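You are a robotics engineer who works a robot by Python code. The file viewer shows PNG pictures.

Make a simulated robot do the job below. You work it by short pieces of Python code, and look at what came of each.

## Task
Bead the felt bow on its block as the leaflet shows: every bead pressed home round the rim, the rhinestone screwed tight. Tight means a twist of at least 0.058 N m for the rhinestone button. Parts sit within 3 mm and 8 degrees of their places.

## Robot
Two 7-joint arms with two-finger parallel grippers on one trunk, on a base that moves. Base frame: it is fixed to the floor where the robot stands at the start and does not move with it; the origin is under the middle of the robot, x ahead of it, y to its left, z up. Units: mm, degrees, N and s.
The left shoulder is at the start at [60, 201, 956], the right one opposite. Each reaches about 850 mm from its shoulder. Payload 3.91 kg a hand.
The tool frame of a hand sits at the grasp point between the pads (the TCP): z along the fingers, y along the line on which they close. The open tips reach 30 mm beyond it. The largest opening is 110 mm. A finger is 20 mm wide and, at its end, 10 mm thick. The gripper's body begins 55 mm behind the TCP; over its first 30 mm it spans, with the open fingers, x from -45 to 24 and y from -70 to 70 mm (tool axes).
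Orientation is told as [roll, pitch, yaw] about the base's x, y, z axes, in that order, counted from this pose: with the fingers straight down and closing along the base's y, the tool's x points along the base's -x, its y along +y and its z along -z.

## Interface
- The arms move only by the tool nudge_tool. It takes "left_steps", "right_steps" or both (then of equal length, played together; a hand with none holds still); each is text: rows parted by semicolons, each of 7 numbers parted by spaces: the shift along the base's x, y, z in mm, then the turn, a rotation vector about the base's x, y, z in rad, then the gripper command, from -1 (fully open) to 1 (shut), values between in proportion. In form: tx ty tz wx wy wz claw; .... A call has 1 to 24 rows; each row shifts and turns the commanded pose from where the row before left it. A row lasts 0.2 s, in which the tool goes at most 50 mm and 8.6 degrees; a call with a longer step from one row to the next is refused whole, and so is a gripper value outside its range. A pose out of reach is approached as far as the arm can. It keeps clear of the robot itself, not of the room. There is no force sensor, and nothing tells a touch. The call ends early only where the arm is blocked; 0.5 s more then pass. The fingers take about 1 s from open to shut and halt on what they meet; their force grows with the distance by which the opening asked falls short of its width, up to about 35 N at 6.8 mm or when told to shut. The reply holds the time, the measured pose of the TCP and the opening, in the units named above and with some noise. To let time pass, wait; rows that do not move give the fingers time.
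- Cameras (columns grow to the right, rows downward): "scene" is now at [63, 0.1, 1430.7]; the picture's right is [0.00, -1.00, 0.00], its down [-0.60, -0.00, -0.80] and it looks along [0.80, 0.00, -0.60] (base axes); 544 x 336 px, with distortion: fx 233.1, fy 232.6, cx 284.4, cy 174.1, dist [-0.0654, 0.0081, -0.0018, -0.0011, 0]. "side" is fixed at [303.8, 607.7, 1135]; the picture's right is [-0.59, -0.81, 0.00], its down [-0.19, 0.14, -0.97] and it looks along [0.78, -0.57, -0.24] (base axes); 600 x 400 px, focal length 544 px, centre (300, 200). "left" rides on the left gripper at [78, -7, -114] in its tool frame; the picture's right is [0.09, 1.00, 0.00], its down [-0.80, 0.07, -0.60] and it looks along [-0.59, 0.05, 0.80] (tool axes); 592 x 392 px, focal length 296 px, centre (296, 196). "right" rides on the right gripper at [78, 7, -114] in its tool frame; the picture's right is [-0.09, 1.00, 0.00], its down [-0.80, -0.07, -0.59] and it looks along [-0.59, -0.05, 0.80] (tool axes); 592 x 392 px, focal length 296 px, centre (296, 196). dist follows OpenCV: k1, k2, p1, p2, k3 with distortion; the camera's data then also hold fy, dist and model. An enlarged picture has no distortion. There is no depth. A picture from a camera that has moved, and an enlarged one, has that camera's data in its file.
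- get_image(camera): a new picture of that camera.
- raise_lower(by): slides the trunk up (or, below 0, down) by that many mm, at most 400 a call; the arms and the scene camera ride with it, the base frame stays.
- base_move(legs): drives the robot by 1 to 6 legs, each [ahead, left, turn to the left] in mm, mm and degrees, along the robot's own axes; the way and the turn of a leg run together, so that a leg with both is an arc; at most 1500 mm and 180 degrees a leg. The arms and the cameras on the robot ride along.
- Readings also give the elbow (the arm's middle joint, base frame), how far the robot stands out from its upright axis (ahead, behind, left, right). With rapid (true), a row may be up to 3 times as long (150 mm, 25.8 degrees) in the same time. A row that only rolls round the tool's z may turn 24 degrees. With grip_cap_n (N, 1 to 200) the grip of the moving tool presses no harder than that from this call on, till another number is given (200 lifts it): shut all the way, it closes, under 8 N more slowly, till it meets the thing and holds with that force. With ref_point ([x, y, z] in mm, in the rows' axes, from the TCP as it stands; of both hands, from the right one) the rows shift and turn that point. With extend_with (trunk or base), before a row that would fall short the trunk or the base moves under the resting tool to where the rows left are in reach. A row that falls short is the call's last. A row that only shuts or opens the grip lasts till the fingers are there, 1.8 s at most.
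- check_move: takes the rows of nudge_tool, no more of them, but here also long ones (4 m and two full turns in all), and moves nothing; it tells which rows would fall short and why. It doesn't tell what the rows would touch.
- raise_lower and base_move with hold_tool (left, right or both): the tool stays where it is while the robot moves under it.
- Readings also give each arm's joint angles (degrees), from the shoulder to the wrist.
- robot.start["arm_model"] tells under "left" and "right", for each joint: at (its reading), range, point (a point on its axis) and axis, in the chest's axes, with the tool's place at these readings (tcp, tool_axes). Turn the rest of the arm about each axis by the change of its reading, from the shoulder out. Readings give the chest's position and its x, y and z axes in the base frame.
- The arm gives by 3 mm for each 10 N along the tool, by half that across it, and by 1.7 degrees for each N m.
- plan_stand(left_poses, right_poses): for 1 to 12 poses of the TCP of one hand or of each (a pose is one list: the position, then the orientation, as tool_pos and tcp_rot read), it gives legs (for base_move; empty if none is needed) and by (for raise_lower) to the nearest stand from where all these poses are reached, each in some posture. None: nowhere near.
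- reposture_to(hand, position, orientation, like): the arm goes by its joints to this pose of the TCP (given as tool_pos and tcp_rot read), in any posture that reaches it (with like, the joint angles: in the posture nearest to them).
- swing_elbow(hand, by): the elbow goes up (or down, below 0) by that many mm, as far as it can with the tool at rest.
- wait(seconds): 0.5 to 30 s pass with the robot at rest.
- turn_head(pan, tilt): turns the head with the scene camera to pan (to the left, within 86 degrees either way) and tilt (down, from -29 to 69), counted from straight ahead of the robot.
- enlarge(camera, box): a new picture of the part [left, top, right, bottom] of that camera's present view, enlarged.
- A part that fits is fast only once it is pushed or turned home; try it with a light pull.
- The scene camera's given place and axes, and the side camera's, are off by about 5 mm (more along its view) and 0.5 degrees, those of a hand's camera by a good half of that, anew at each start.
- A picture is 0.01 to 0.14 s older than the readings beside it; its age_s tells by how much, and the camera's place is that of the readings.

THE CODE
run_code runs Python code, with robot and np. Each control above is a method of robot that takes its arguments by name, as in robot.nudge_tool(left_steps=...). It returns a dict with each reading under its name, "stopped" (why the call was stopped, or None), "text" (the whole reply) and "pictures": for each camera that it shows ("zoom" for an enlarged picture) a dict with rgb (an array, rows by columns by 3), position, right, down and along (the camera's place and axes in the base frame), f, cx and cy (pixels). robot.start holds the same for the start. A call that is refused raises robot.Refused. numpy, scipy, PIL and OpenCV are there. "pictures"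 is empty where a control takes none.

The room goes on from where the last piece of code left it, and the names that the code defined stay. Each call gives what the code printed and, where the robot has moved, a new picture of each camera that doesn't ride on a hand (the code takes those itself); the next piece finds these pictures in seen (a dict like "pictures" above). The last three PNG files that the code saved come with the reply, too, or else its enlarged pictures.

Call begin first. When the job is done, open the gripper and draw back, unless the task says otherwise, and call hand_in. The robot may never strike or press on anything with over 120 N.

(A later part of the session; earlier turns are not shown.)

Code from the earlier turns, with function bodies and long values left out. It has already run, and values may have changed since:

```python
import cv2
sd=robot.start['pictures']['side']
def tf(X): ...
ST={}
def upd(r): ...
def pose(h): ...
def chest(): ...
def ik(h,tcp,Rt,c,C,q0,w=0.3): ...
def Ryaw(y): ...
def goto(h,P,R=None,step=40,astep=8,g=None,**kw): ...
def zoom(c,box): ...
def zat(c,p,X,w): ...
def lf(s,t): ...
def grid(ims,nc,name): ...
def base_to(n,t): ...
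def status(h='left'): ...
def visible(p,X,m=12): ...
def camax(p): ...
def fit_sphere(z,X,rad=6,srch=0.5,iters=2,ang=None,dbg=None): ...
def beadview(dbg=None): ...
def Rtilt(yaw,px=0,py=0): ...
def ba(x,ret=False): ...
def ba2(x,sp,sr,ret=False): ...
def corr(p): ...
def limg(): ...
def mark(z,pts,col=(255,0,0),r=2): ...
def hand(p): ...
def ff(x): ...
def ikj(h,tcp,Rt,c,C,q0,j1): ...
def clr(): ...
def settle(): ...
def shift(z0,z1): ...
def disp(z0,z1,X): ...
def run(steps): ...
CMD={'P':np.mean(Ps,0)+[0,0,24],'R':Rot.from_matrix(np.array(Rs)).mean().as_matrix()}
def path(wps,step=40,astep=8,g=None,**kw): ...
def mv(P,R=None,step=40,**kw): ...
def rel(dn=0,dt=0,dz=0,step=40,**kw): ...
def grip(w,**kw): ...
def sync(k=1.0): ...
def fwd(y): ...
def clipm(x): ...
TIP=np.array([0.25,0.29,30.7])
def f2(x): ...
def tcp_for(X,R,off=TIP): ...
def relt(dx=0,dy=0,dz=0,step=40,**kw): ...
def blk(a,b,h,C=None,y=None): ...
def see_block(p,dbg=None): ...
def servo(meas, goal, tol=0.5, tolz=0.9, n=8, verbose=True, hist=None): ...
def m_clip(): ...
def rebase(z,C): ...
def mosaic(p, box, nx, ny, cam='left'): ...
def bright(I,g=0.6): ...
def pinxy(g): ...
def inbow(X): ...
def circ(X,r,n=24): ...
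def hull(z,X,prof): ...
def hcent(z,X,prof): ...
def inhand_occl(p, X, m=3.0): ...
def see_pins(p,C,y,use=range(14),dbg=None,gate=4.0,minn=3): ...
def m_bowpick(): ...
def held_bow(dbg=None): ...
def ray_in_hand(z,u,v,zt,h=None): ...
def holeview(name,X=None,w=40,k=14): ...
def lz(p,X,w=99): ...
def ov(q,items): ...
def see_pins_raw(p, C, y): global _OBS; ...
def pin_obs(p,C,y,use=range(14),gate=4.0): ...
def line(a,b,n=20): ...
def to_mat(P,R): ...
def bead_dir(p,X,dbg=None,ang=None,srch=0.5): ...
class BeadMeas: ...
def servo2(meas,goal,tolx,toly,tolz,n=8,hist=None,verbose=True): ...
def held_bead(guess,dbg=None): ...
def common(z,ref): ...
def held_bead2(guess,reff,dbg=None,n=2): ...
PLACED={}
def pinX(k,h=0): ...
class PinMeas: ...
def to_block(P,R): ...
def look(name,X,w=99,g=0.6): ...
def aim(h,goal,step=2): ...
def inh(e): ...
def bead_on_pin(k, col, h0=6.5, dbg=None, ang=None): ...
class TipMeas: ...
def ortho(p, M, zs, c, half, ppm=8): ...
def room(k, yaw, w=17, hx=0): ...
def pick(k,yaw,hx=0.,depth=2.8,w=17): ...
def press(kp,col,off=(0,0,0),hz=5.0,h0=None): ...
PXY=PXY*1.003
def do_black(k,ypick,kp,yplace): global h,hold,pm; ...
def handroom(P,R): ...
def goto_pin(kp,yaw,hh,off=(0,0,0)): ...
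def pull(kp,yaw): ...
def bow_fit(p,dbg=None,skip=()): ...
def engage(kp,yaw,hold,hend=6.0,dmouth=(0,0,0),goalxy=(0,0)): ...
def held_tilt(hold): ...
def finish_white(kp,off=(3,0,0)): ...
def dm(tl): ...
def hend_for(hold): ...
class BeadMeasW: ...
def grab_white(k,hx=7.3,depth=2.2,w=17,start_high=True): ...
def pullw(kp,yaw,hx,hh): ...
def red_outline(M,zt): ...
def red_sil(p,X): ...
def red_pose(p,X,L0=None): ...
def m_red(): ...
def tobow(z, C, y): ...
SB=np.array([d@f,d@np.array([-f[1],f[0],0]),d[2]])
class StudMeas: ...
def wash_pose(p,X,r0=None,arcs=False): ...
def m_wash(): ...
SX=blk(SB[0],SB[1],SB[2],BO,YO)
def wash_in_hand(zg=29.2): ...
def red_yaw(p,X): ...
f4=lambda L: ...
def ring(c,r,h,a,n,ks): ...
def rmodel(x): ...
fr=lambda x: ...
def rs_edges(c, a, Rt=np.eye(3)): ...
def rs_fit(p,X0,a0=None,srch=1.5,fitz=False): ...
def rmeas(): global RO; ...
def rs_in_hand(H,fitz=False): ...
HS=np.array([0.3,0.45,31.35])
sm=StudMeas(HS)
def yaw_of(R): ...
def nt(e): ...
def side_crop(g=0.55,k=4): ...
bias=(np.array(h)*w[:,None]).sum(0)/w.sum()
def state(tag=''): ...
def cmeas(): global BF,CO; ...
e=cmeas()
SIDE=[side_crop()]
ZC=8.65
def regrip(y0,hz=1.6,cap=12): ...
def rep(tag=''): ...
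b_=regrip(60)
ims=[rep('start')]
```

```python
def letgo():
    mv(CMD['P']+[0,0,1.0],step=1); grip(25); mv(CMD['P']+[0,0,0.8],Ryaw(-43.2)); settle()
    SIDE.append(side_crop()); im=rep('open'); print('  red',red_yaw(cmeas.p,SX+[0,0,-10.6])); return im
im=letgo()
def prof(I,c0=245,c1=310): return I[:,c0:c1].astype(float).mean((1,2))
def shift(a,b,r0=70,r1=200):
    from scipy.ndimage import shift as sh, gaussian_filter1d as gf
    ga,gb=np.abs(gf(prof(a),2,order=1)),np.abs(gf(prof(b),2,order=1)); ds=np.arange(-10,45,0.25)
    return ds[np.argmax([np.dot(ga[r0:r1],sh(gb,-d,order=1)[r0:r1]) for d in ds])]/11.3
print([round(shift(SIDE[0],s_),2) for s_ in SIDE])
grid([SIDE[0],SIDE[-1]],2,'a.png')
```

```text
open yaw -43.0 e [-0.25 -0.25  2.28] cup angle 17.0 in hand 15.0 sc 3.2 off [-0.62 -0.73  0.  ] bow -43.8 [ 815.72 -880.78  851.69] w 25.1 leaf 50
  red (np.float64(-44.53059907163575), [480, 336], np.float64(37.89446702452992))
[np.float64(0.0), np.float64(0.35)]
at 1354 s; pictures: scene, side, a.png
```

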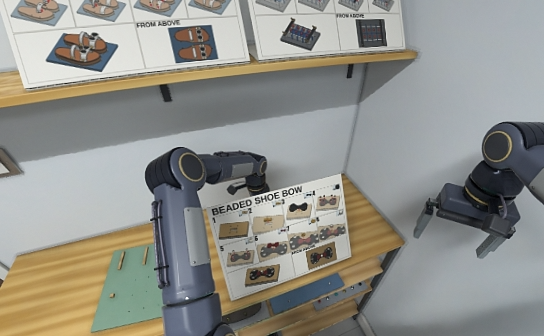

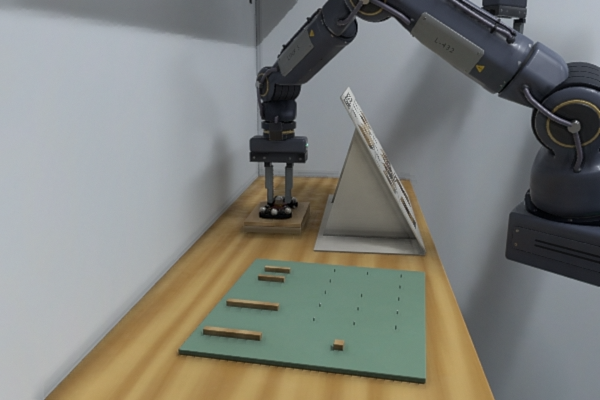

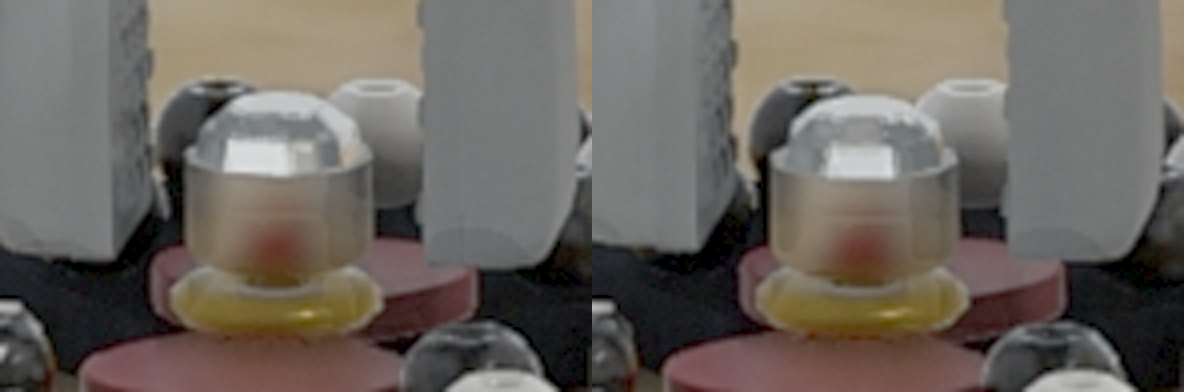

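```python
ZC0=8.65; ZC=ZC0-0.4
def stroke(press=1.3,cap=12,ys=(-10,-80,-150),y0=60):
    global ZC
    b_=regrip(y0,cap=cap); a0=(CO[1]-yaw_of(hand(cmeas.p)[1]))%45; by=BF[1]; yp=y0; ok=True
    mv(np.array([0,0,1.6-press])-b_,step=1)
    for y in ys:
        dz=0.7*(yp-y)/360; mv(CMD['P']+[0,0,-dz],Ryaw(y)); settle(); ZC-=dz; yp=y; rep('  ')
        a=(CO[1]-yaw_of(hand(cmeas.p)[1])-a0+22.5)%45-22.5
        if abs(a)>5 or abs(BF[1]-by)>1.5: print('STOP slip',a,'bow',BF[1]-by); return False
    return True
for k in range(3):
    ok=stroke()
    if not ok: break
    im=letgo(); print('  descent',round(shift(SIDE[0],SIDE[-1]),2),'model',round(ZC0-ZC,2))
grid([im,SIDE[-1]],2,'a.png')
```

```text
servo [[0.25, -0.92, 0.76], [0.52, 0.47, 0.81], [0.55, 0.41, -0.12], [0.55, 0.39, -0.09], [-0.02, 0.07, -0.94], [-0.61, 0.85, 0.19], [-0.6, 0.88, 0.16]] NOT CONVERGED
  cup angle 14.5 score 2.7 off [-0.31 -0.48  0.  ]
  gripped [1.08 0.19 1.15] w 15.0 angle 14.3
   yaw -10.3 e [ 0.7  -1.08  0.88] cup angle 32.6 in hand 42.9 sc 2.7 off [-0.77 -0.43  0.  ] bow -43.29 [ 815.25 -880.6   851.81] w 15.0 leaf 50
   yaw -80.2 e [-0.85 -1.09  0.55] cup angle 9.9 in hand 0.1 sc 3.0 off [ 0.05 -0.26  0.  ] bow -43.34 [ 816.17 -880.58  852.85] w 15.0 leaf 48
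   yaw -149.6 e [-1.6   0.44  0.57] cup angle 29.3 in hand 43.9 sc 2.4 off [ 1.15 -0.98  0.  ] bow -42.92 [ 816.01 -881.57  852.16] w 15.0 leaf 45
open yaw -43.2 e [ 0.22 -0.28  3.68] cup angle 31.2 in hand 29.5 sc 3.5 off [-0.62 -0.99  0.  ] bow -43.34 [ 816.93 -880.21  852.23] w 25.4 leaf 50
  red (np.float64(-43.6145612845242), [483, 343], np.float64(37.841160435904456))
  descent 0.8 model 0.81
  servo [[-0.45, -1.12, 1.82], [-0.19, 0.35, 0.86], [-0.16, 0.33, -0.12]] 
  cup angle 32.5 score 2.8 off [-0.37 -0.59  0.  ]
  gripped [-0.48 -0.15  1.41] w 15.2 angle 29.9
   yaw -10.2 e [-0.24  0.27  1.09] cup angle 5.2 in hand 15.4 sc 3.0 off [-0.31 -0.49  0.  ] bow -43.5 [ 816.05 -880.88  852.02] w 15.2 leaf 50
   yaw -80.1 e [0.18 0.35 1.17] cup angle 23.0 in hand 13.1 sc 3.0 off [-0.57 -0.71  0.  ] bow -43.92 [ 816.05 -880.55  852.01] w 15.2 leaf 47
   yaw -149.8 e [ 0.39 -0.11  1.2 ] cup angle 44.2 in hand 14.0 sc 2.8 off [-0.79 -0.43  0.  ] bow -43.88 [ 814.55 -880.41  852.78] w 15.2 leaf 44
open yaw -43.0 e [0.32 1.27 2.85] cup angle 0.1 in hand 43.1 sc 3.2 off [-0.54 -0.84  0.  ] bow -44.15 [ 815.25 -880.07  851.37] w 25.0 leaf 49
  red (np.float64(-44.41272047415231), [474, 336], np.float64(37.832839083056854))
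  descent 1.15 model 1.22
  servo [[0.46, 0.6, 0.75], [-0.42, -0.01, -0.22], [0.44, 0.53, 0.91], [0.43, 0.51, -0.08], [-0.45, -0.09, -0.06], [-0.46, -0.07, -0.02], [0.39, 0.46, 0.09]] NOT CONVERGED
  cup angle 0.1 score 2.7 off [-0.36 -0.46  0.  ]
  gripped [-0.28 -0.11  1.8 ] w 15.4 angle 1.2
   yaw -10.0 e [-0.23  0.23  1.51] cup angle 20.8 in hand 30.8 sc 3.1 off [-0.16 -0.89  0.  ] bow -43.93 [ 816.11 -881.15  852.22] w 15.4 leaf 50
   yaw -79.8 e [0.16 0.18 1.44] cup angle 41.9 in hand 31.7 sc 3.1 off [-0.81 -0.85  0.  ] bow -43.9 [ 815.31 -880.72  852.1 ] w 15.3 leaf 47
   yaw -150.1 e [ 0.03 -0.05  1.38] cup angle 18.6 in hand 33.8 sc 2.8 off [-0.58 -0.59  0.  ] bow -44.09 [ 815.77 -881.    851.57] w 15.3 leaf 42
open yaw -43.1 e [-0.35  0.27  2.87] cup angle 17.3 in hand 15.4 sc 3.3 off [-0.72 -0.98  0.  ] bow -44.05 [ 814.93 -880.31  851.24] w 25.3 leaf 49
  red (np.float64(-44.4821426562587), [475, 349], np.float64(37.51284888430787))
  descent 1.5 model 1.62
at 1423 s; pictures: scene, side, a.png
```

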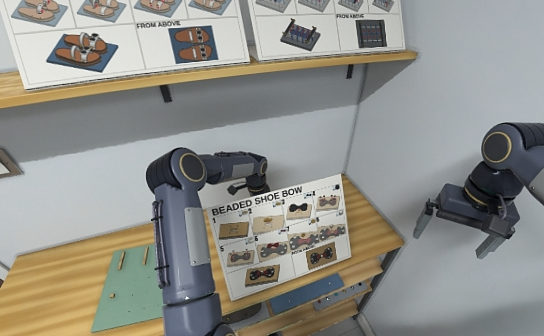

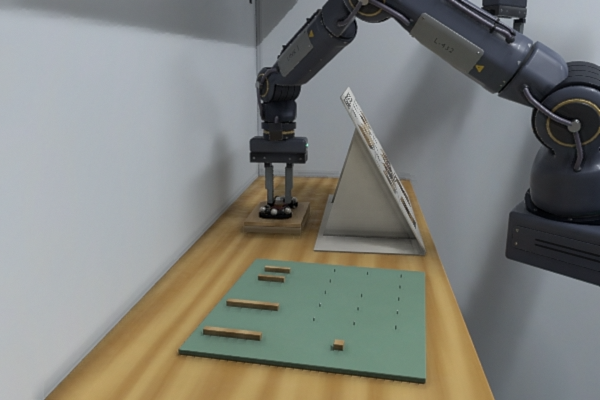

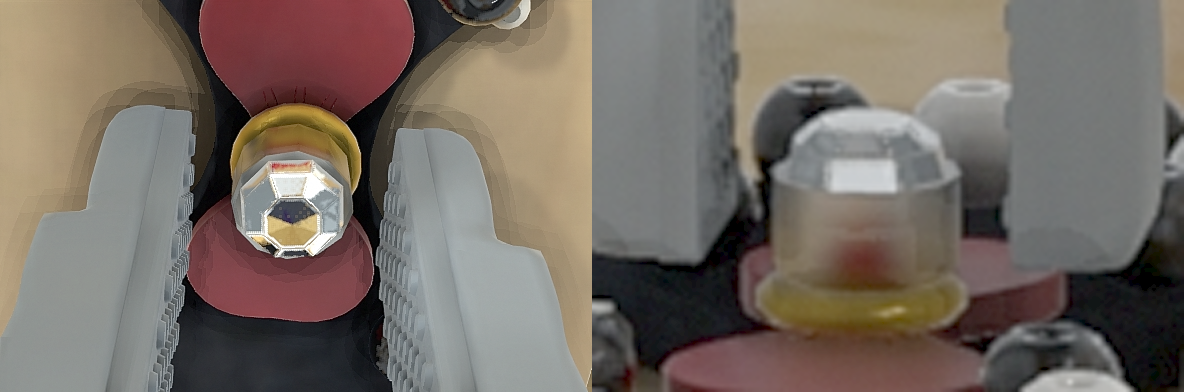

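```python
def regrip(y0,hz=1.6,cap=12):
    mv(CMD['P'],Ryaw(y0)); settle()
    if clr()['leaf']<34: upd(robot.swing_elbow(hand='left',by=15)); sync(); print('swing',clr())
    h=None
    for t in range(3):
        e,h,ok=servo2(cmeas,[0,0,hz],0.35+0.07*t,0.55,0.7,n=7,hist=h,verbose=False)
        if ok: break
    print('  servo',inh(e),ok,len(h),'cup angle',round(CO[1]%45,1),'score',round(CO[2],1),'off',nt(cmeas.off))
    grip(0,grip_cap_n=cap); settle(); e=cmeas(); print('  gripped',inh(e),'w',ST['left_width'],'angle',round(CO[1]%45,1))
    w=0.85**np.arange(len(h))[::-1]; return (np.array(h)*w[:,None]).sum(0)/w.sum()
ZC=ZC0-1.55
for k in range(2):
    ok=stroke()
    if not ok: break
    im=letgo(); print('  descent',round(shift(SIDE[0],SIDE[-1]),2),'model',round(ZC0-ZC,2))
grid([im,SIDE[-1]],2,'a.png')
```

```text
servo [-0.29  0.11  2.01] True 2 cup angle 14.9 score 2.7 off [-0.51 -0.48  0.  ]
  gripped [-0.26  0.03  2.2 ] w 15.2 angle 15.6
   yaw -9.8 e [ 0.17 -0.34  1.73] cup angle 34.8 in hand 44.6 sc 2.9 off [-0.38 -0.65  0.  ] bow -44.15 [ 814.6  -881.78  852.28] w 15.2 leaf 50
   yaw -80.2 e [-0.28 -0.24  1.66] cup angle 10.4 in hand 0.6 sc 3.1 off [-0.67 -0.65  0.  ] bow -43.63 [ 815.82 -881.09  850.93] w 15.2 leaf 48
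   yaw -150.3 e [-0.39  0.1   1.69] cup angle 28.5 in hand 43.8 sc 2.7 off [-0.79 -0.42  0.  ] bow -43.72 [ 815.17 -882.06  852.38] w 15.2 leaf 44
open yaw -43.4 e [-0.06  0.75  3.89] cup angle 29.7 in hand 28.1 sc 3.7 off [-0.72 -0.78  0.  ] bow -43.55 [ 816.12 -882.05  851.95] w 25.1 leaf 51
  red (np.float64(-43.93146708407451), [481, 361], np.float64(37.600682722726965))
  descent 1.86 model 1.96
!! off by [-0.21  0.99  5.94] None
  servo [-0.34  0.46  2.13] True 2 cup angle 31.6 score 2.9 off [-0.51 -0.42  0.  ]
  gripped [-0.4  -0.04  1.29] w 15.2 angle 31.4
!! off by [0.99 1.59 7.23] None
!! off by [0.55 1.18 7.16] None
   yaw -10.1 e [ 0.21 -0.33  1.25] cup angle 6.0 in hand 16.1 sc 3.0 off [-0.57 -0.63  0.  ] bow -44.68 [ 817.25 -881.1   851.78] w 15.2 leaf 49
   yaw -80.2 e [-0.24 -0.31  1.26] cup angle 26.2 in hand 16.5 sc 3.0 off [-0.77 -0.59  0.  ] bow -44.53 [ 815.86 -881.46  851.02] w 15.1 leaf 48
   yaw -150.3 e [-0.2   0.08  1.1 ] cup angle 2.8 in hand 18.1 sc 2.8 off [-0.74 -0.42  0.  ] bow -44.48 [ 815.45 -881.3   851.12] w 15.1 leaf 43
open yaw -43.1 e [0.38 0.96 2.48] cup angle 2.0 in hand 0.1 sc 3.1 off [-0.46 -0.7   0.  ] bow -44.06 [ 816.11 -881.06  852.04] w 24.9 leaf 50
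  red (np.float64(-44.56533157202841), [478, 351], np.float64(37.71939248254198))
  descent 2.39 model 2.37
at 1463 s; pictures: scene, side, a.png
```

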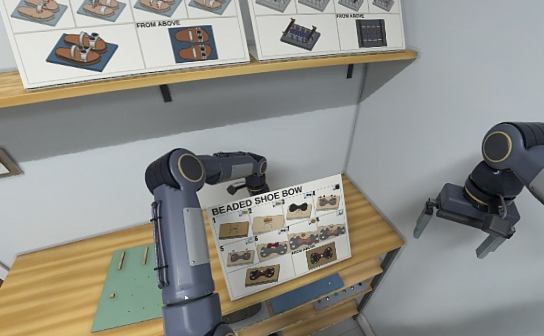

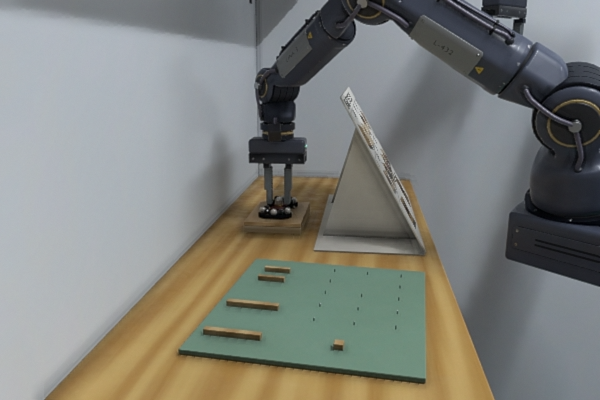

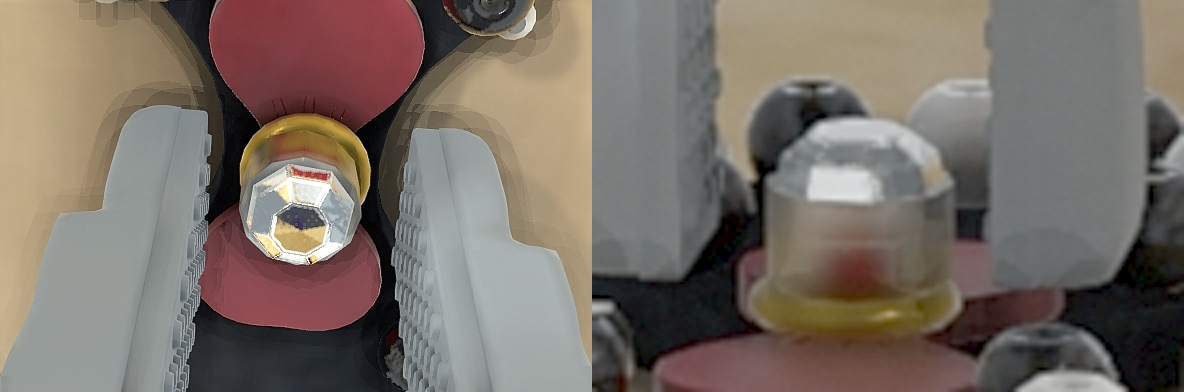

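```python
sync(); sync(0.5)
def red_left(I):
    I=cv2.GaussianBlur(I,(0,0),1.5).astype(float); r=I[378:390].mean(0); m=(r[:,0]>1.25*r[:,1])&(r[:,0]>60); return int(np.argmax(np.convolve(m,np.ones(15),'valid')>=15))
print([red_left(s_) for s_ in SIDE])
def stroke(press=1.0,cap=12,ys=(25,-10,-45,-80,-115,-150),y0=60):
    global ZC
    b_=regrip(y0,cap=cap); a0=(CO[1]-yaw_of(hand(cmeas.p)[1]))%45; by=BF[1]; yp=y0; r0=red_left(side_crop())
    mv(CMD['P']+[0,0,-press],step=1)
    for y in ys:
        dz=0.7*(yp-y)/360; mv(CMD['P']+[0,0,-dz],Ryaw(y)); settle(); ZC-=dz; yp=y; r1=red_left(side_crop()); rep('  red %d'%r1)
        a=(CO[1]-yaw_of(hand(cmeas.p)[1])-a0+22.5)%45-22.5
        if abs(a)>5 or abs(BF[1]-by)>1.5 or abs(r1-r0)>16: print('STOP slip',a,'bow',BF[1]-by,'red',r1-r0); return False
    return True
ok=stroke()
if ok:
    im=letgo(); sync(); print('  descent',round(shift(SIDE[0],SIDE[-1]),2),'model',round(ZC0-ZC,2)); grid([im,SIDE[-1]],2,'a.png')
else: grid([bright(lz(cmeas.p,SX,150)['rgb'],0.8),side_crop()],2,'a.png')
```

```text
[86, 77, 74, 77, 77, 74, 69]
  servo [-0.09  0.08  1.87] True 6 cup angle 2.7 score 2.9 off [-0.31 -0.33  0.  ]
  gripped [-0.16 -0.    2.16] w 15.1 angle 3.2
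  red 68 yaw 24.9 e [ 0.41 -0.19  1.82] cup angle 15.4 in hand 35.4 sc 3.0 off [-0.28 -0.49  0.  ] bow -44.6 [ 815.26 -881.11  851.07] w 15.5 leaf 49
  red 66 yaw -10.0 e [ 0.62 -0.89  1.23] cup angle 2.0 in hand 12.0 sc 3.1 off [-0.35 -0.77  0.  ] bow -44.47 [ 816.14 -880.39  852.08] w 15.5 leaf 48
STOP slip -21.19474797947837 bow -0.4670885741746602 red -3
at 1477 s; pictures: scene, side, a.png
```

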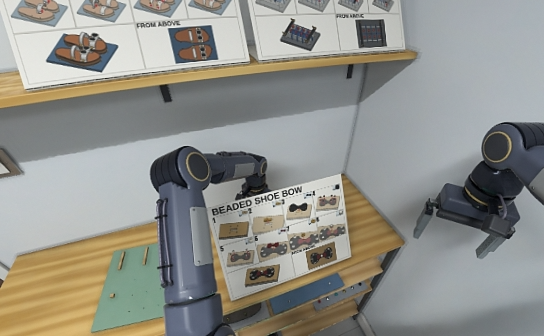

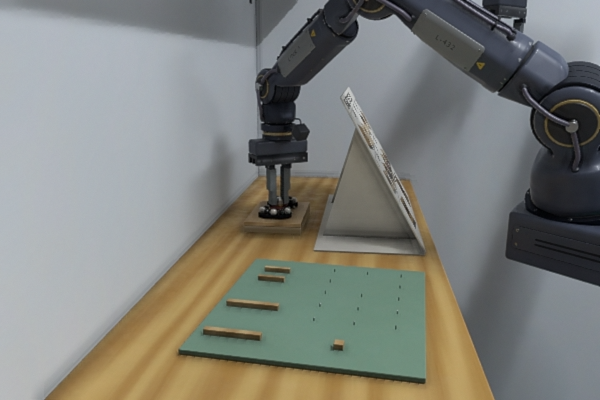

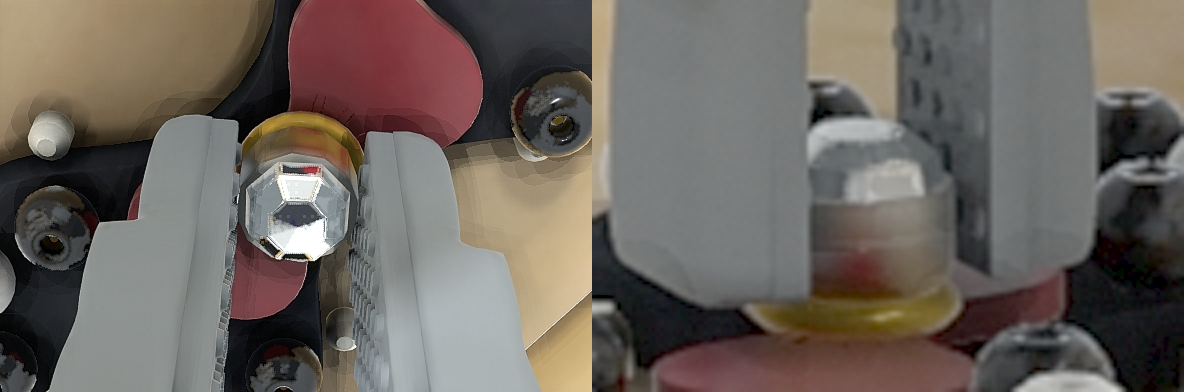

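```python
im=letgo(); sync(); print('  descent',round(shift(SIDE[0],SIDE[-1]),2),'model',round(ZC0-ZC,2))
s1=zat('side',sd,SX,100); b=cv2.resize(s1['rgb'][160:250,240:360],None,fx=8,fy=8,interpolation=cv2.INTER_CUBIC); grid([bright(b,0.55)],1,'b.png')
grid([bright(lz(cmeas.p,SX)['rgb'],0.8),SIDE[-1]],2,'a.png')
```

```text
open yaw -43.1 e [1.23 0.97 2.49] cup angle 44.2 in hand 42.3 sc 3.3 off [-0.47 -0.78  0.  ] bow -44.21 [ 816.45 -879.43  851.5 ] w 25.2 leaf 49
  red (np.float64(-44.28720305712153), [478, 330], np.float64(37.82258385273873))
  descent 2.39 model 2.5
at 1480 s; pictures: scene, side, b.png, a.png
```

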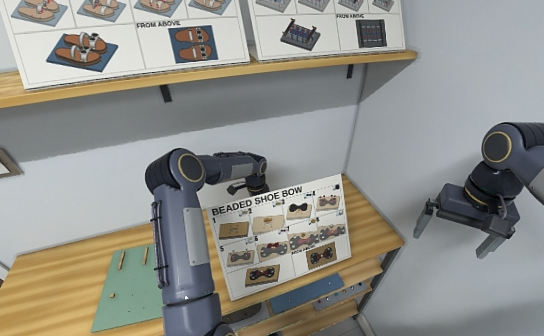

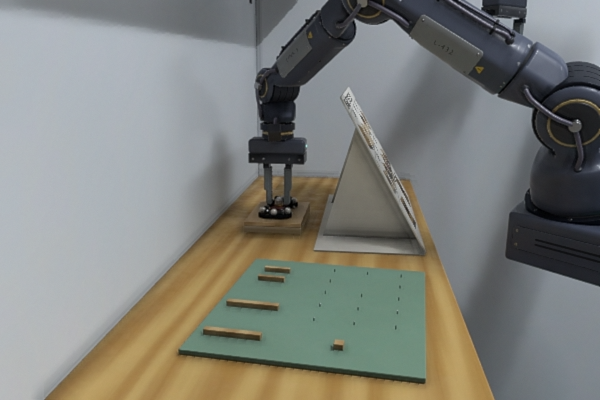

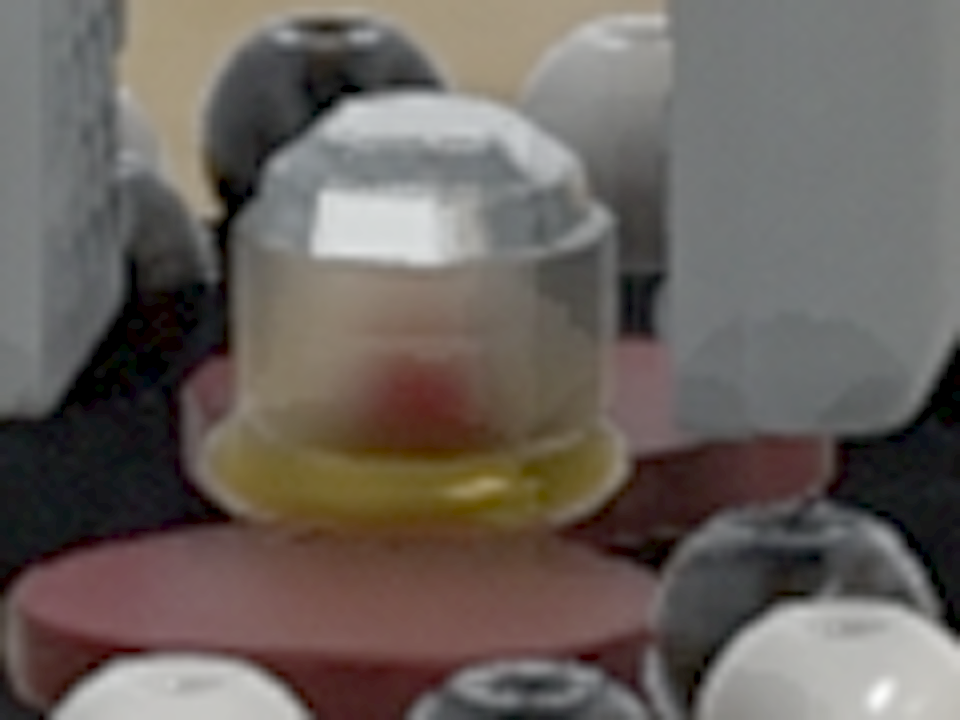

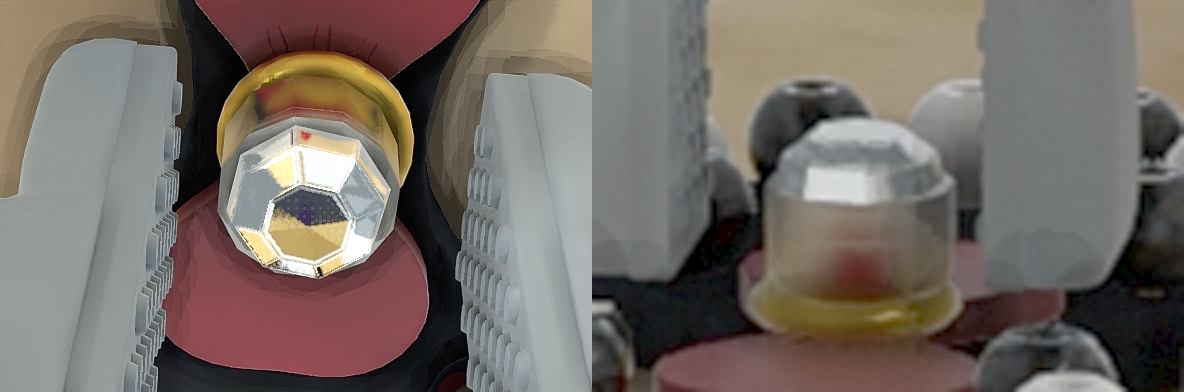

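```python
ZC=ZC0-2.45
b_=regrip(-46,hz=4.2,cap=12)
def zavg(n=3):
    E=[]; Z=[]
    for i in range(n): settle(); E.append(cmeas()); Z.append(pose('left')[0][2])
    return np.mean(E,0),np.mean(Z)
e0,z0=zavg(2); ims=[side_crop()]; print(nt(e0),z0)
mv(CMD['P']+[0,0,-4.5],step=1); e1=cmeas(); print(nt(e1),pose('left')[0][2],ST['left_width']); ims.append(side_crop())
e2,z2=zavg(2); print(nt(e2),z2); ims.append(side_crop())
grid(ims,2,'a.png')
```

```text
servo [-0.14  0.21  3.98] True 7 cup angle 44.0 score 3.3 off [-0.45 -0.77  0.  ]
  gripped [-0.1  -0.09  4.11] w 15.1 angle 0.1
[-0.14 -0.09  4.11] 892.9
[-0.08 -0.6   2.29] 891.2 15.1
[-0.09 -0.62  2.22] 891.1
at 1491 s; pictures: scene, side, a.png
```

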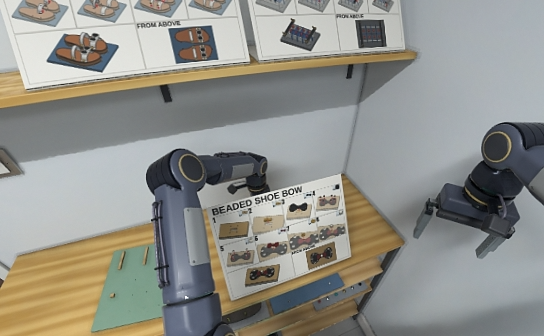

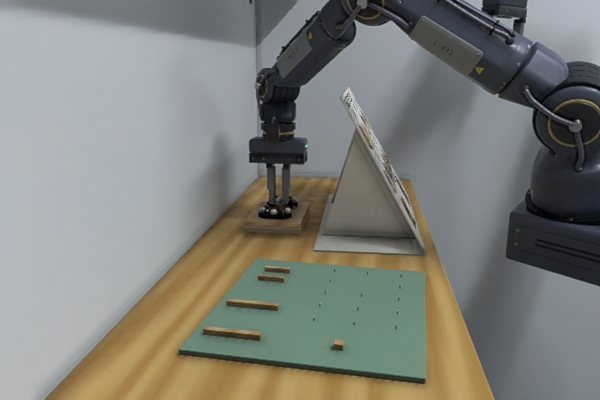

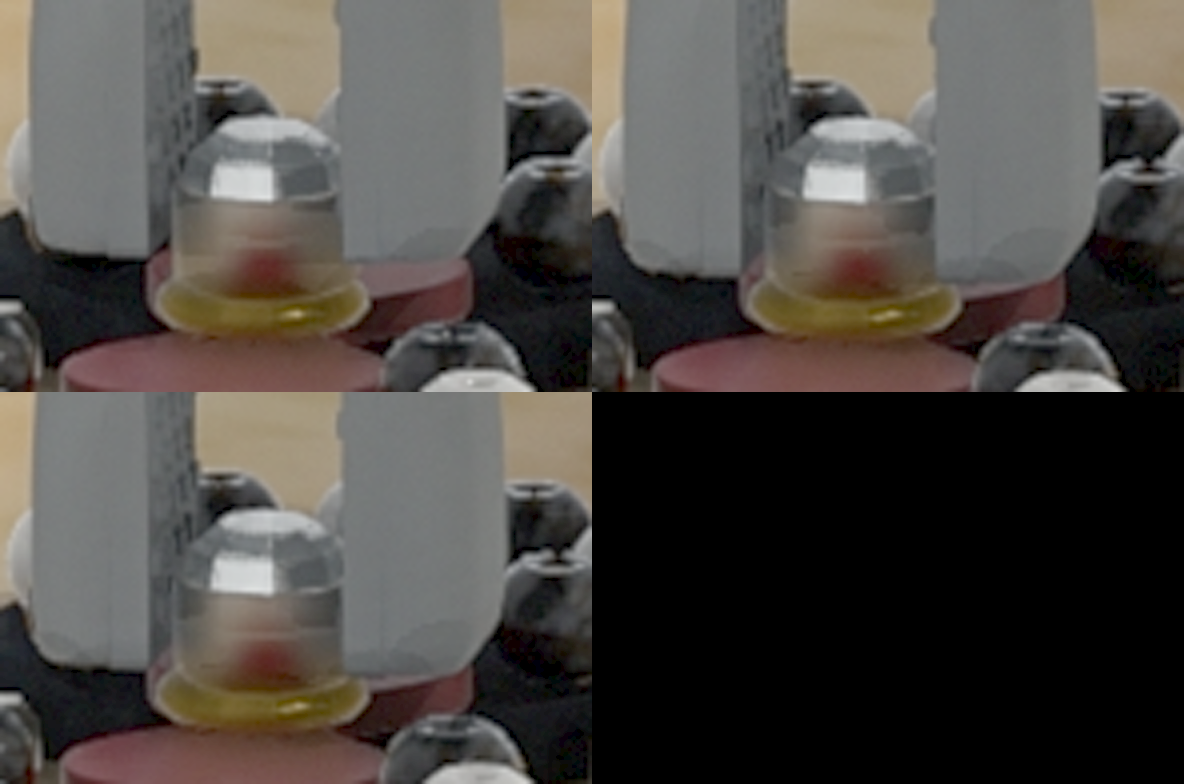

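```python
mv(CMD['P']+[0,0,2.0],step=1); grip(25); settle(); sync(); sync(0.5)
b_=regrip(-46,hz=3.0,cap=24); ims=[]
rep('start'); print(red_left(side_crop()))
P1=CMD['P']+[0,0,-2.0]
path([(P1,CMD['R'],1),(P1,Ryaw(-66))],astep=3); settle(); ims+=[rep('t1'),side_crop()]; print(red_left(ims[-1]))
grid(ims,2,'a.png')
```

```text
servo [-0.14 -0.49  3.6 ] True 5 cup angle 44.1 score 3.2 off [-0.42 -0.87  0.  ]
  gripped [-0.07 -0.09  3.61] w 15.0 angle 44.3
start yaw -45.9 e [-0.1  -0.07  3.61] cup angle 44.3 in hand 0.2 sc 2.9 off [-0.44 -0.87  0.  ] bow -44.09 [ 815.74 -879.57  851.38] w 15.0 leaf 49
69
t1 yaw -66.0 e [-0.02  0.07  3.73] cup angle 24.3 in hand 0.4 sc 2.7 off [-0.64 -1.01  0.  ] bow -44.61 [ 815.22 -881.39  852.01] w 15.0 leaf 48
73
at 1502 s; pictures: scene, side, a.png
```

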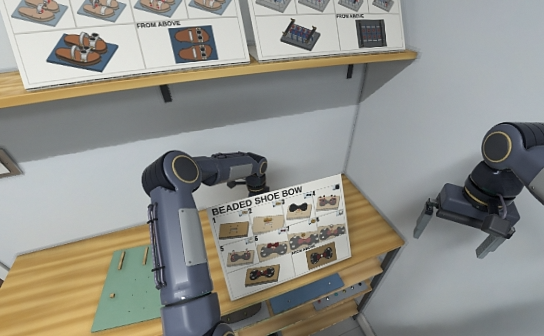

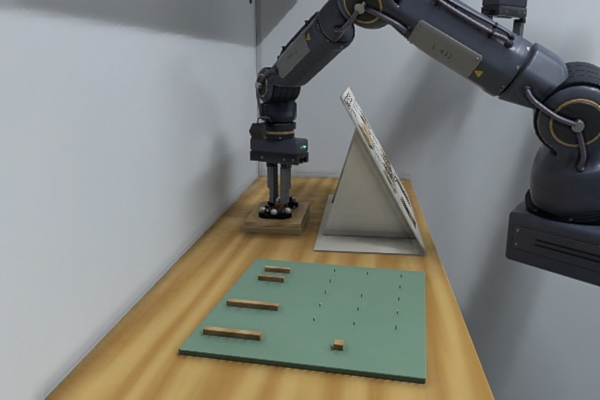

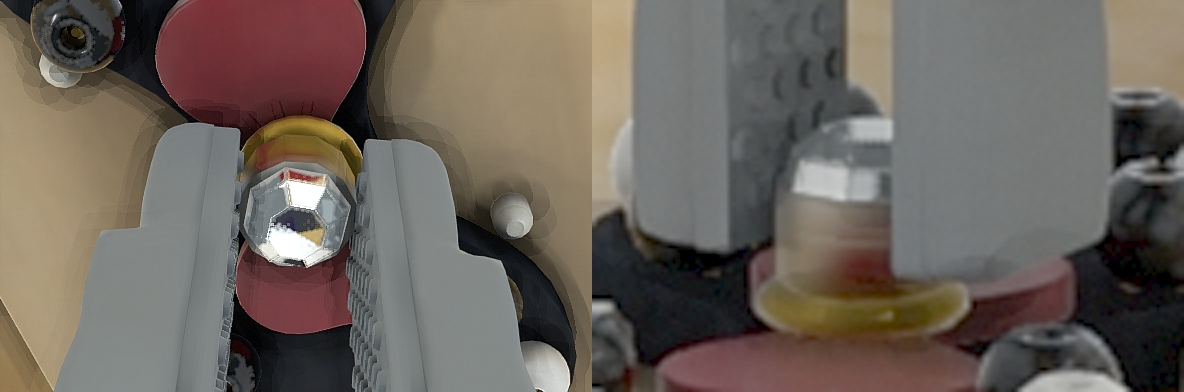

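```python
ims=[]; a0=(CO[1]-yaw_of(hand(cmeas.p)[1]))%45; by=BF[1]; r0=73
for y in (-81,-96,-111,-126,-141):
    P1=CMD['P']+[0,0,-0.8]
    path([(P1,CMD['R'],1),(P1,Ryaw(y))],astep=3); settle(); s_=side_crop(); r1=red_left(s_); im=rep('red %d'%r1)
    a=(CO[1]-yaw_of(hand(cmeas.p)[1])-a0+22.5)%45-22.5
    if abs(a)>5 or abs(BF[1]-by)>1.5 or abs(r1-r0)>16: print('STOP slip',a,'bow',BF[1]-by,'red',r1-r0); break
grid([im,s_],2,'a.png')
```

```text
red 71 yaw -80.8 e [-0.18 -0.07  3.3 ] cup angle 12.3 in hand 3.0 sc 2.9 off [-0.62 -0.93  0.  ] bow -44.62 [ 815.78 -881.89  852.35] w 15.0 leaf 48
red 70 yaw -95.9 e [-0.08 -0.03  3.2 ] cup angle 43.7 in hand 4.6 sc 2.5 off [-0.63 -0.94  0.  ] bow -44.68 [ 817.09 -881.95  851.9 ] w 15.0 leaf 47
red 69 yaw -110.7 e [-0.1  -0.05  3.13] cup angle 29.2 in hand 4.9 sc 2.3 off [-0.65 -0.88  0.  ] bow -44.61 [ 816.35 -880.83  851.87] w 15.0 leaf 46
red 70 yaw -125.9 e [-0.08  0.03  2.57] cup angle 17.6 in hand 8.5 sc 2.5 off [-0.6  -0.84  0.  ] bow -44.67 [ 815.68 -882.45  850.99] w 15.0 leaf 44
STOP slip 8.147989511364415 bow -0.0601276343135666 red -3
at 1511 s; pictures: scene, side, a.png
```

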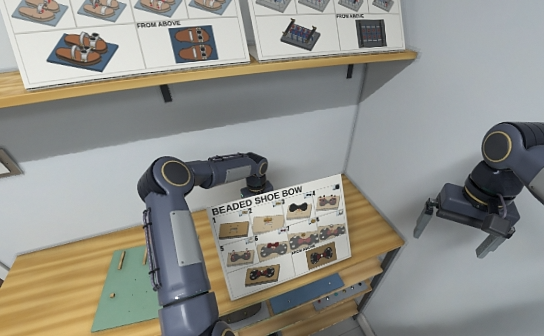

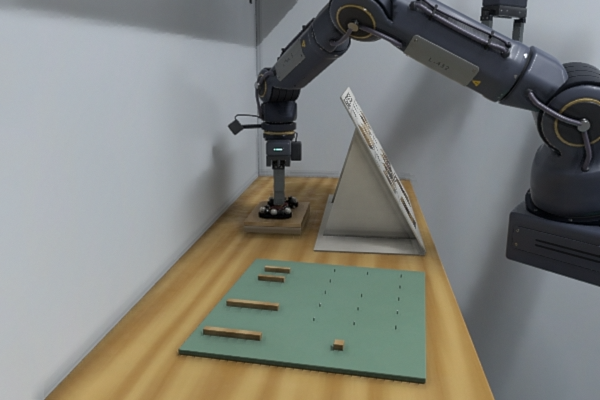

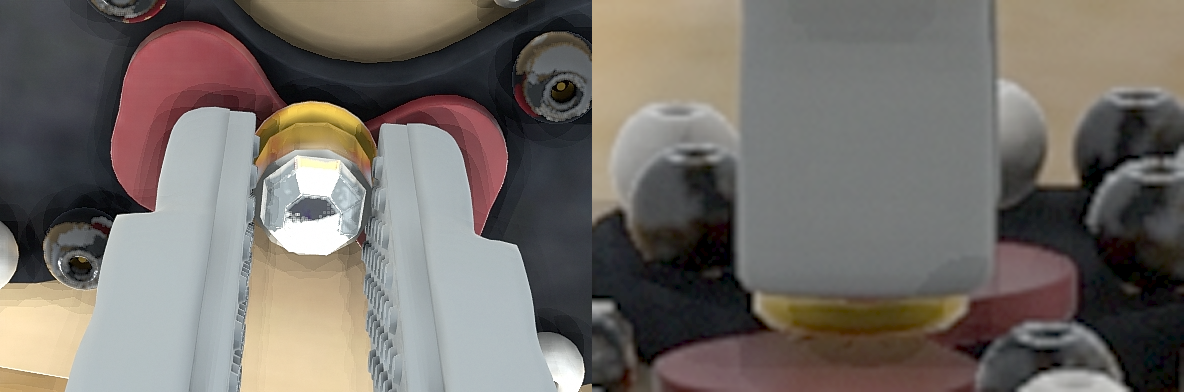

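```python
def letgo():
    grip(25); mv(CMD['P']+[0,0,1.0],step=1); sync(); sync(0.5); mv(CMD['P'],Ryaw(-43.2)); settle()
    SIDE.append(side_crop()); im=rep('open'); print('  red',red_yaw(cmeas.p,SX+[0,0,-10.6]),'descent',round(shift(SIDE[0],SIDE[-1]),2)); return im
mv(CMD['P']+[0,0,1.0],step=1)
im=letgo()
s1=zat('side',sd,SX,100); b2=cv2.resize(s1['rgb'][160:250,240:360],None,fx=8,fy=8,interpolation=cv2.INTER_CUBIC); grid([bright(b2,0.55)],1,'b.png')
grid([bright(lz(cmeas.p,SX)['rgb'],0.8),SIDE[-1]],2,'a.png')
```

```text
open yaw -43.0 e [-0.42 -0.13  1.14] cup angle 16.5 in hand 14.5 sc 3.3 off [-0.49 -1.11  0.  ] bow -44.57 [ 815.58 -881.05  851.75] w 24.8 leaf 48
  red (np.float64(-47.239622837933325), [485, 348], np.float64(37.50446088798378)) descent 2.3
at 1516 s; pictures: scene, side, b.png, a.png
```

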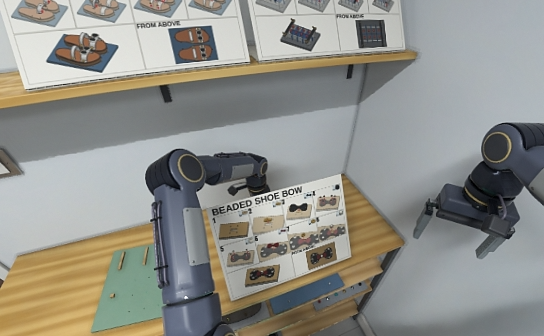

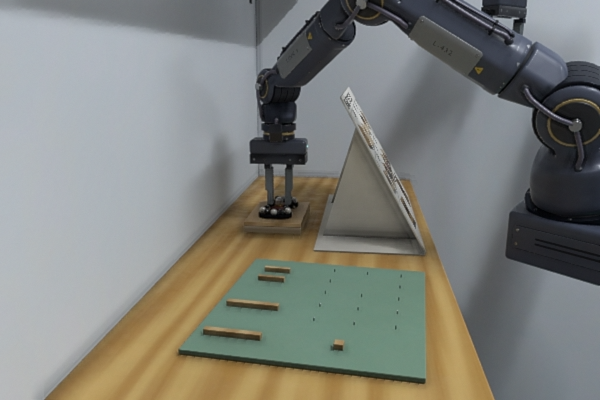

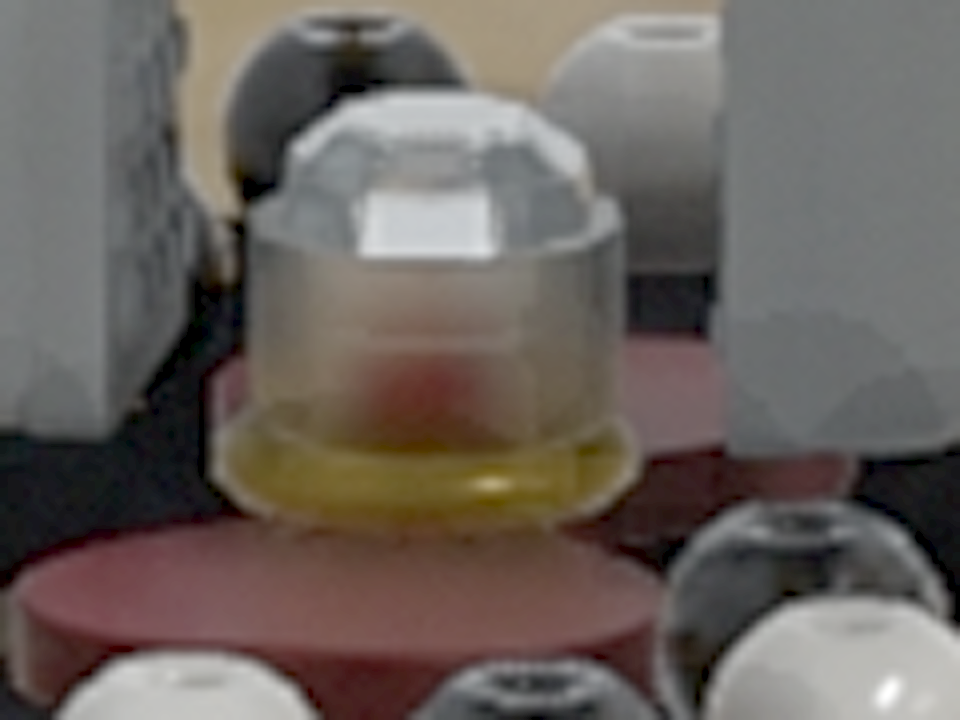

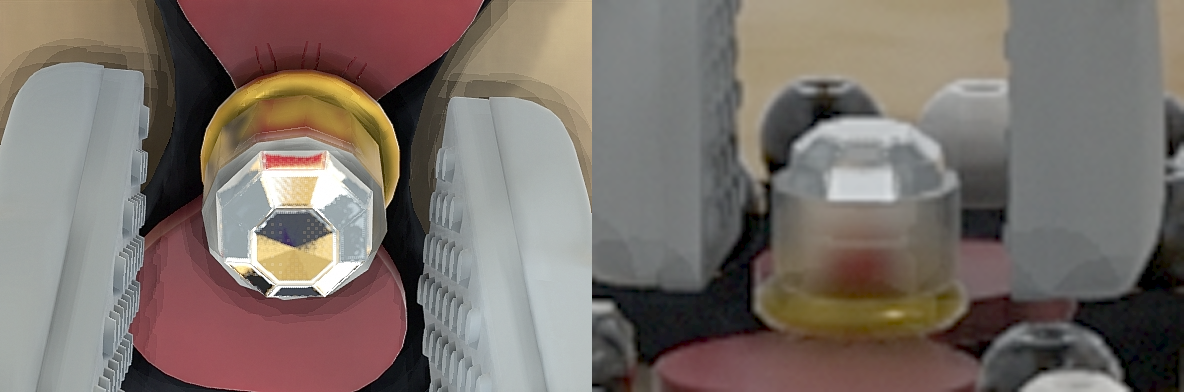

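```python
mv(CMD['P']+[0,0,1.5],step=1)
b_=regrip(-28.7,hz=2.6,cap=16); ims=[]
rep('start')
for y in (-38.7,-48.7,-58.7):
    P1=CMD['P']+[0,0,-0.7]
    path([(P1,CMD['R'],1),(P1,Ryaw(y))],astep=2.5); settle(); im=rep('test')
im=letgo(); grid([im,SIDE[-1]],2,'a.png')
```

```text
servo [ 0.24 -0.13  2.71] True 3 cup angle 13.6 score 3.5 off [-0.19 -1.07  0.  ]
  gripped [ 0.35 -0.07  2.96] w 15.0 angle 15.7
start yaw -28.8 e [-0.14  0.31  2.96] cup angle 16.0 in hand 44.7 sc 3.0 off [-0.23 -1.17  0.  ] bow -44.53 [ 815.49 -881.59  851.44] w 15.0 leaf 50
test yaw -38.4 e [ 0.13 -0.42  2.89] cup angle 16.2 in hand 9.6 sc 2.9 off [-0.39 -1.18  0.  ] bow -44.61 [ 815.53 -882.29  851.75] w 14.9 leaf 49
test yaw -48.6 e [-0.01 -1.12  2.6 ] cup angle 13.7 in hand 17.3 sc 2.9 off [-0.41 -1.06  0.  ] bow -44.23 [ 816.27 -880.79  851.43] w 15.1 leaf 50
test yaw -58.4 e [-0.13 -0.6   2.53] cup angle 13.1 in hand 26.5 sc 3.1 off [-0.43 -1.06  0.  ] bow -43.93 [ 816.51 -880.04  850.83] w 14.9 leaf 49
open yaw -43.1 e [ 0.31 -0.55  2.63] cup angle 15.4 in hand 13.5 sc 3.2 off [-0.49 -1.08  0.  ] bow -43.79 [ 816.   -879.91  852.39] w 25.1 leaf 49
  red (np.float64(-46.192515035919996), [489, 344], np.float64(37.7943185318888)) descent 2.57
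at 1529 s; pictures: scene, side, a.png
```

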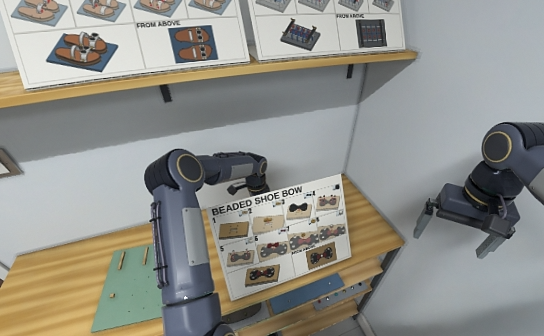

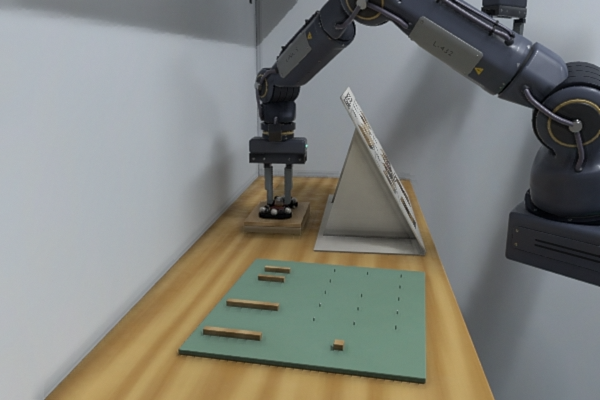

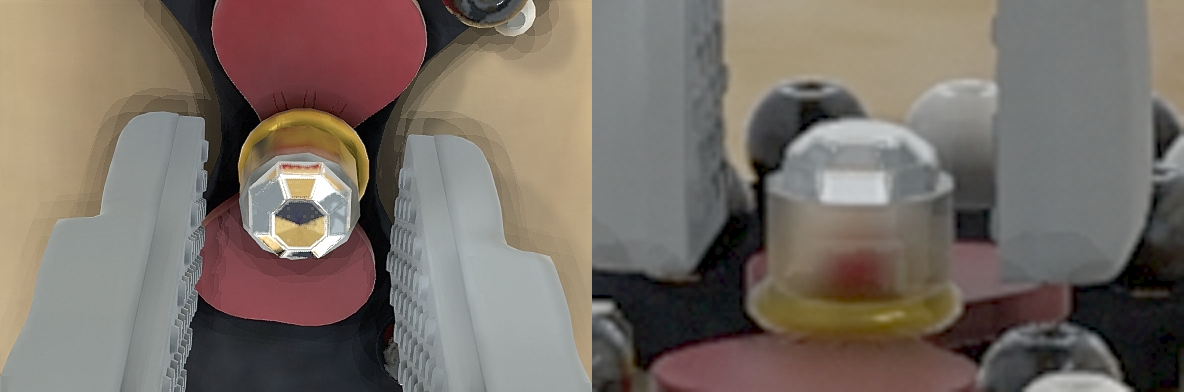

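```python
b_=regrip(-29.8,hz=2.6,cap=24); ims=[]
rep('start'); a_prev=CO[1]; by=BF[1]; tot=0
for i,y in enumerate((-40,-50,-60,-70,-80,-90)):
    P1=CMD['P']+[0,0,-1.2 if i==0 else -0.4]
    path([(P1,CMD['R'],1),(P1,Ryaw(y))],astep=2.5); settle(); im=rep('t')
    d=(CO[1]-a_prev+22.5)%45-22.5; a_prev=CO[1]; tot+=d; lag=tot-(y+29.8)
    print('   turned',round(d,1),'total',round(tot,1),'lag',round(lag,1))
    if lag>22 or abs(BF[1]-by)>2: break
im=letgo(); grid([im,SIDE[-1]],2,'a.png')
```

```text
servo [-0.27  0.25  2.22] True 3 cup angle 12.0 score 3.5 off [-0.2 -1.   0. ]
  gripped [ 0.03 -0.08  2.63] w 15.0 angle 14.1
start yaw -30.0 e [-0.08  0.02  2.63] cup angle 14.1 in hand 44.1 sc 3.1 off [-0.18 -1.18  0.  ] bow -43.75 [ 815.49 -880.38  852.05] w 15.0 leaf 49
t yaw -39.9 e [ 0.06 -0.81  2.12] cup angle 13.6 in hand 8.5 sc 2.8 off [-0.39 -1.11  0.  ] bow -44.22 [ 815.32 -880.3   851.57] w 14.8 leaf 48
   turned -0.6 total -0.6 lag 9.6
t yaw -49.7 e [-0.12 -1.14  1.79] cup angle 11.5 in hand 16.2 sc 2.9 off [-0.44 -1.07  0.  ] bow -44.37 [ 816.24 -879.66  850.47] w 15.0 leaf 48
   turned -2.0 total -2.6 lag 17.6
t yaw -59.7 e [-0.1  -0.59  1.52] cup angle 9.9 in hand 24.6 sc 2.9 off [-0.49 -1.05  0.  ] bow -44.28 [ 815.14 -880.5   852.02] w 14.9 leaf 48
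   turned -1.6 total -4.2 lag 26.0
open yaw -43.4 e [-0.24 -0.05  1.66] cup angle 6.5 in hand 5.0 sc 3.0 off [-0.3  -0.99  0.  ] bow -44.2 [ 815.65 -880.85  850.91] w 24.7 leaf 48
  red (np.float64(-47.101093300586484), [476, 339], np.float64(37.37937908120042)) descent 2.48
at 1543 s; pictures: scene, side, a.png
```

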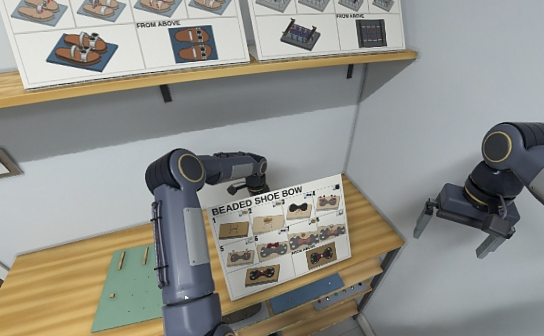

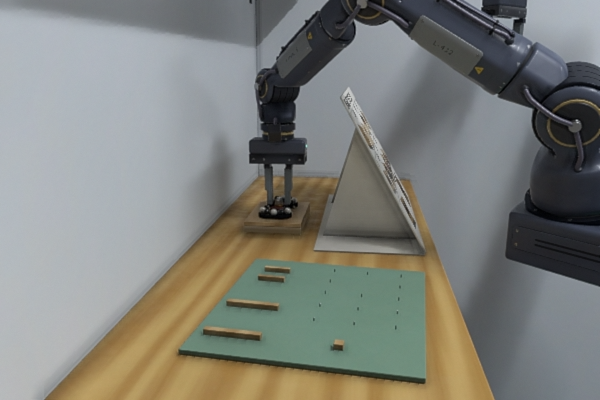

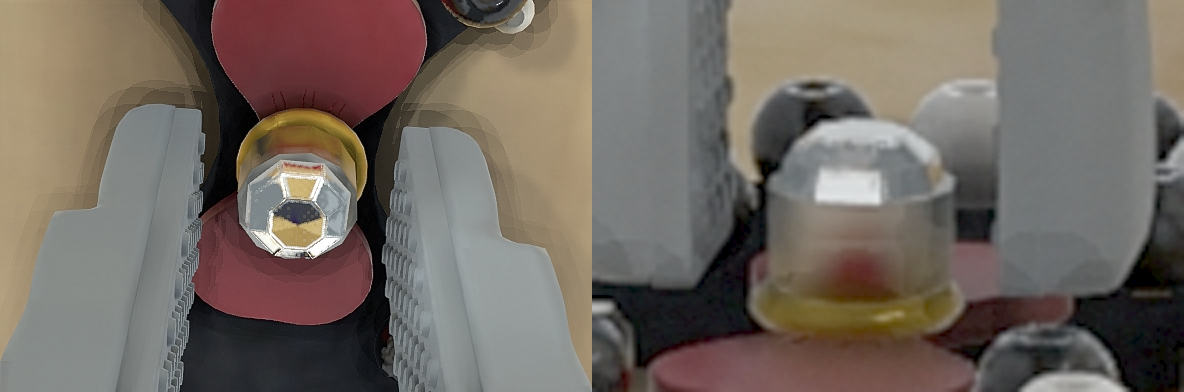

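```python
rel(0,0,20,step=5); grip(80,grip_cap_n=200); rel(0,0,25,step=15); settle(); status()
p=limg(); C,y,used,rms=bow_fit(p); print(tf(C),y,used,rms, 'red',red_yaw(p,SX+[0,0,-10.6]))
z=lz(p,SX+[0,0,-8],330); grid([cv2.resize(bright(z['rgb'],0.75),None,fx=1.8,fy=1.8,interpolation=cv2.INTER_CUBIC)],1,'a.png')
s1=zat('side',sd,SX+[0,0,-8],100); grid([cv2.resize(bright(s1['rgb'][80:340,80:520],0.65),None,fx=2.4,fy=2.4,interpolation=cv2.INTER_CUBIC)],1,'b.png')
for k,(col,hc) in sorted(PLACED.items()):
    print(k,col,np.round(PXY[k],1),round(hc,2),end=' | ')
```

```text
left ntz [ 815.65 -881.41  936.  ] rpy [0.1, 0.0, -43.0] w 80.6 q [27.1, 43.5, 19.0, 72.3, -36.2, 65.4, -42.6] elb [ 622.76 -671.58 1268.81] {'leaf': 72, 'shelf': 92, 'wall': 91}
[ 816.53 -880.54  851.92] -44.224605417865575 [10, 3, 5, 8, 12, 1] 0.1973598108280079 red (np.float64(-47.88652297224348), [480, 398], np.float64(36.59320305202846))
0 b [-28.6 -20.6] 5.2 | 1 w [-43.9 -25.3] 4.65 | 2 b [-55.7 -14.3] 5.2 | 3 w [-56.7   0. ] 4.65 | 4 b [-55.7  14.3] 5.2 | 5 w [-43.9  25.3] 4.6 | 6 b [-28.6  20.6] 5.0 | 7 b [ 28.6 -20.6] 5.2 | 8 w [ 43.9 -25.3] 4.65 | 9 b [ 55.7 -14.3] 5.2 | 10 w [56.7  0. ] 4.65 | 11 b [55.7 14.3] 5.2 | 12 w [43.9 25.3] 4.65 | 13 b [28.6 20.6] 5.2 |
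at 1547 s; pictures: scene, side, a.png, b.png
```

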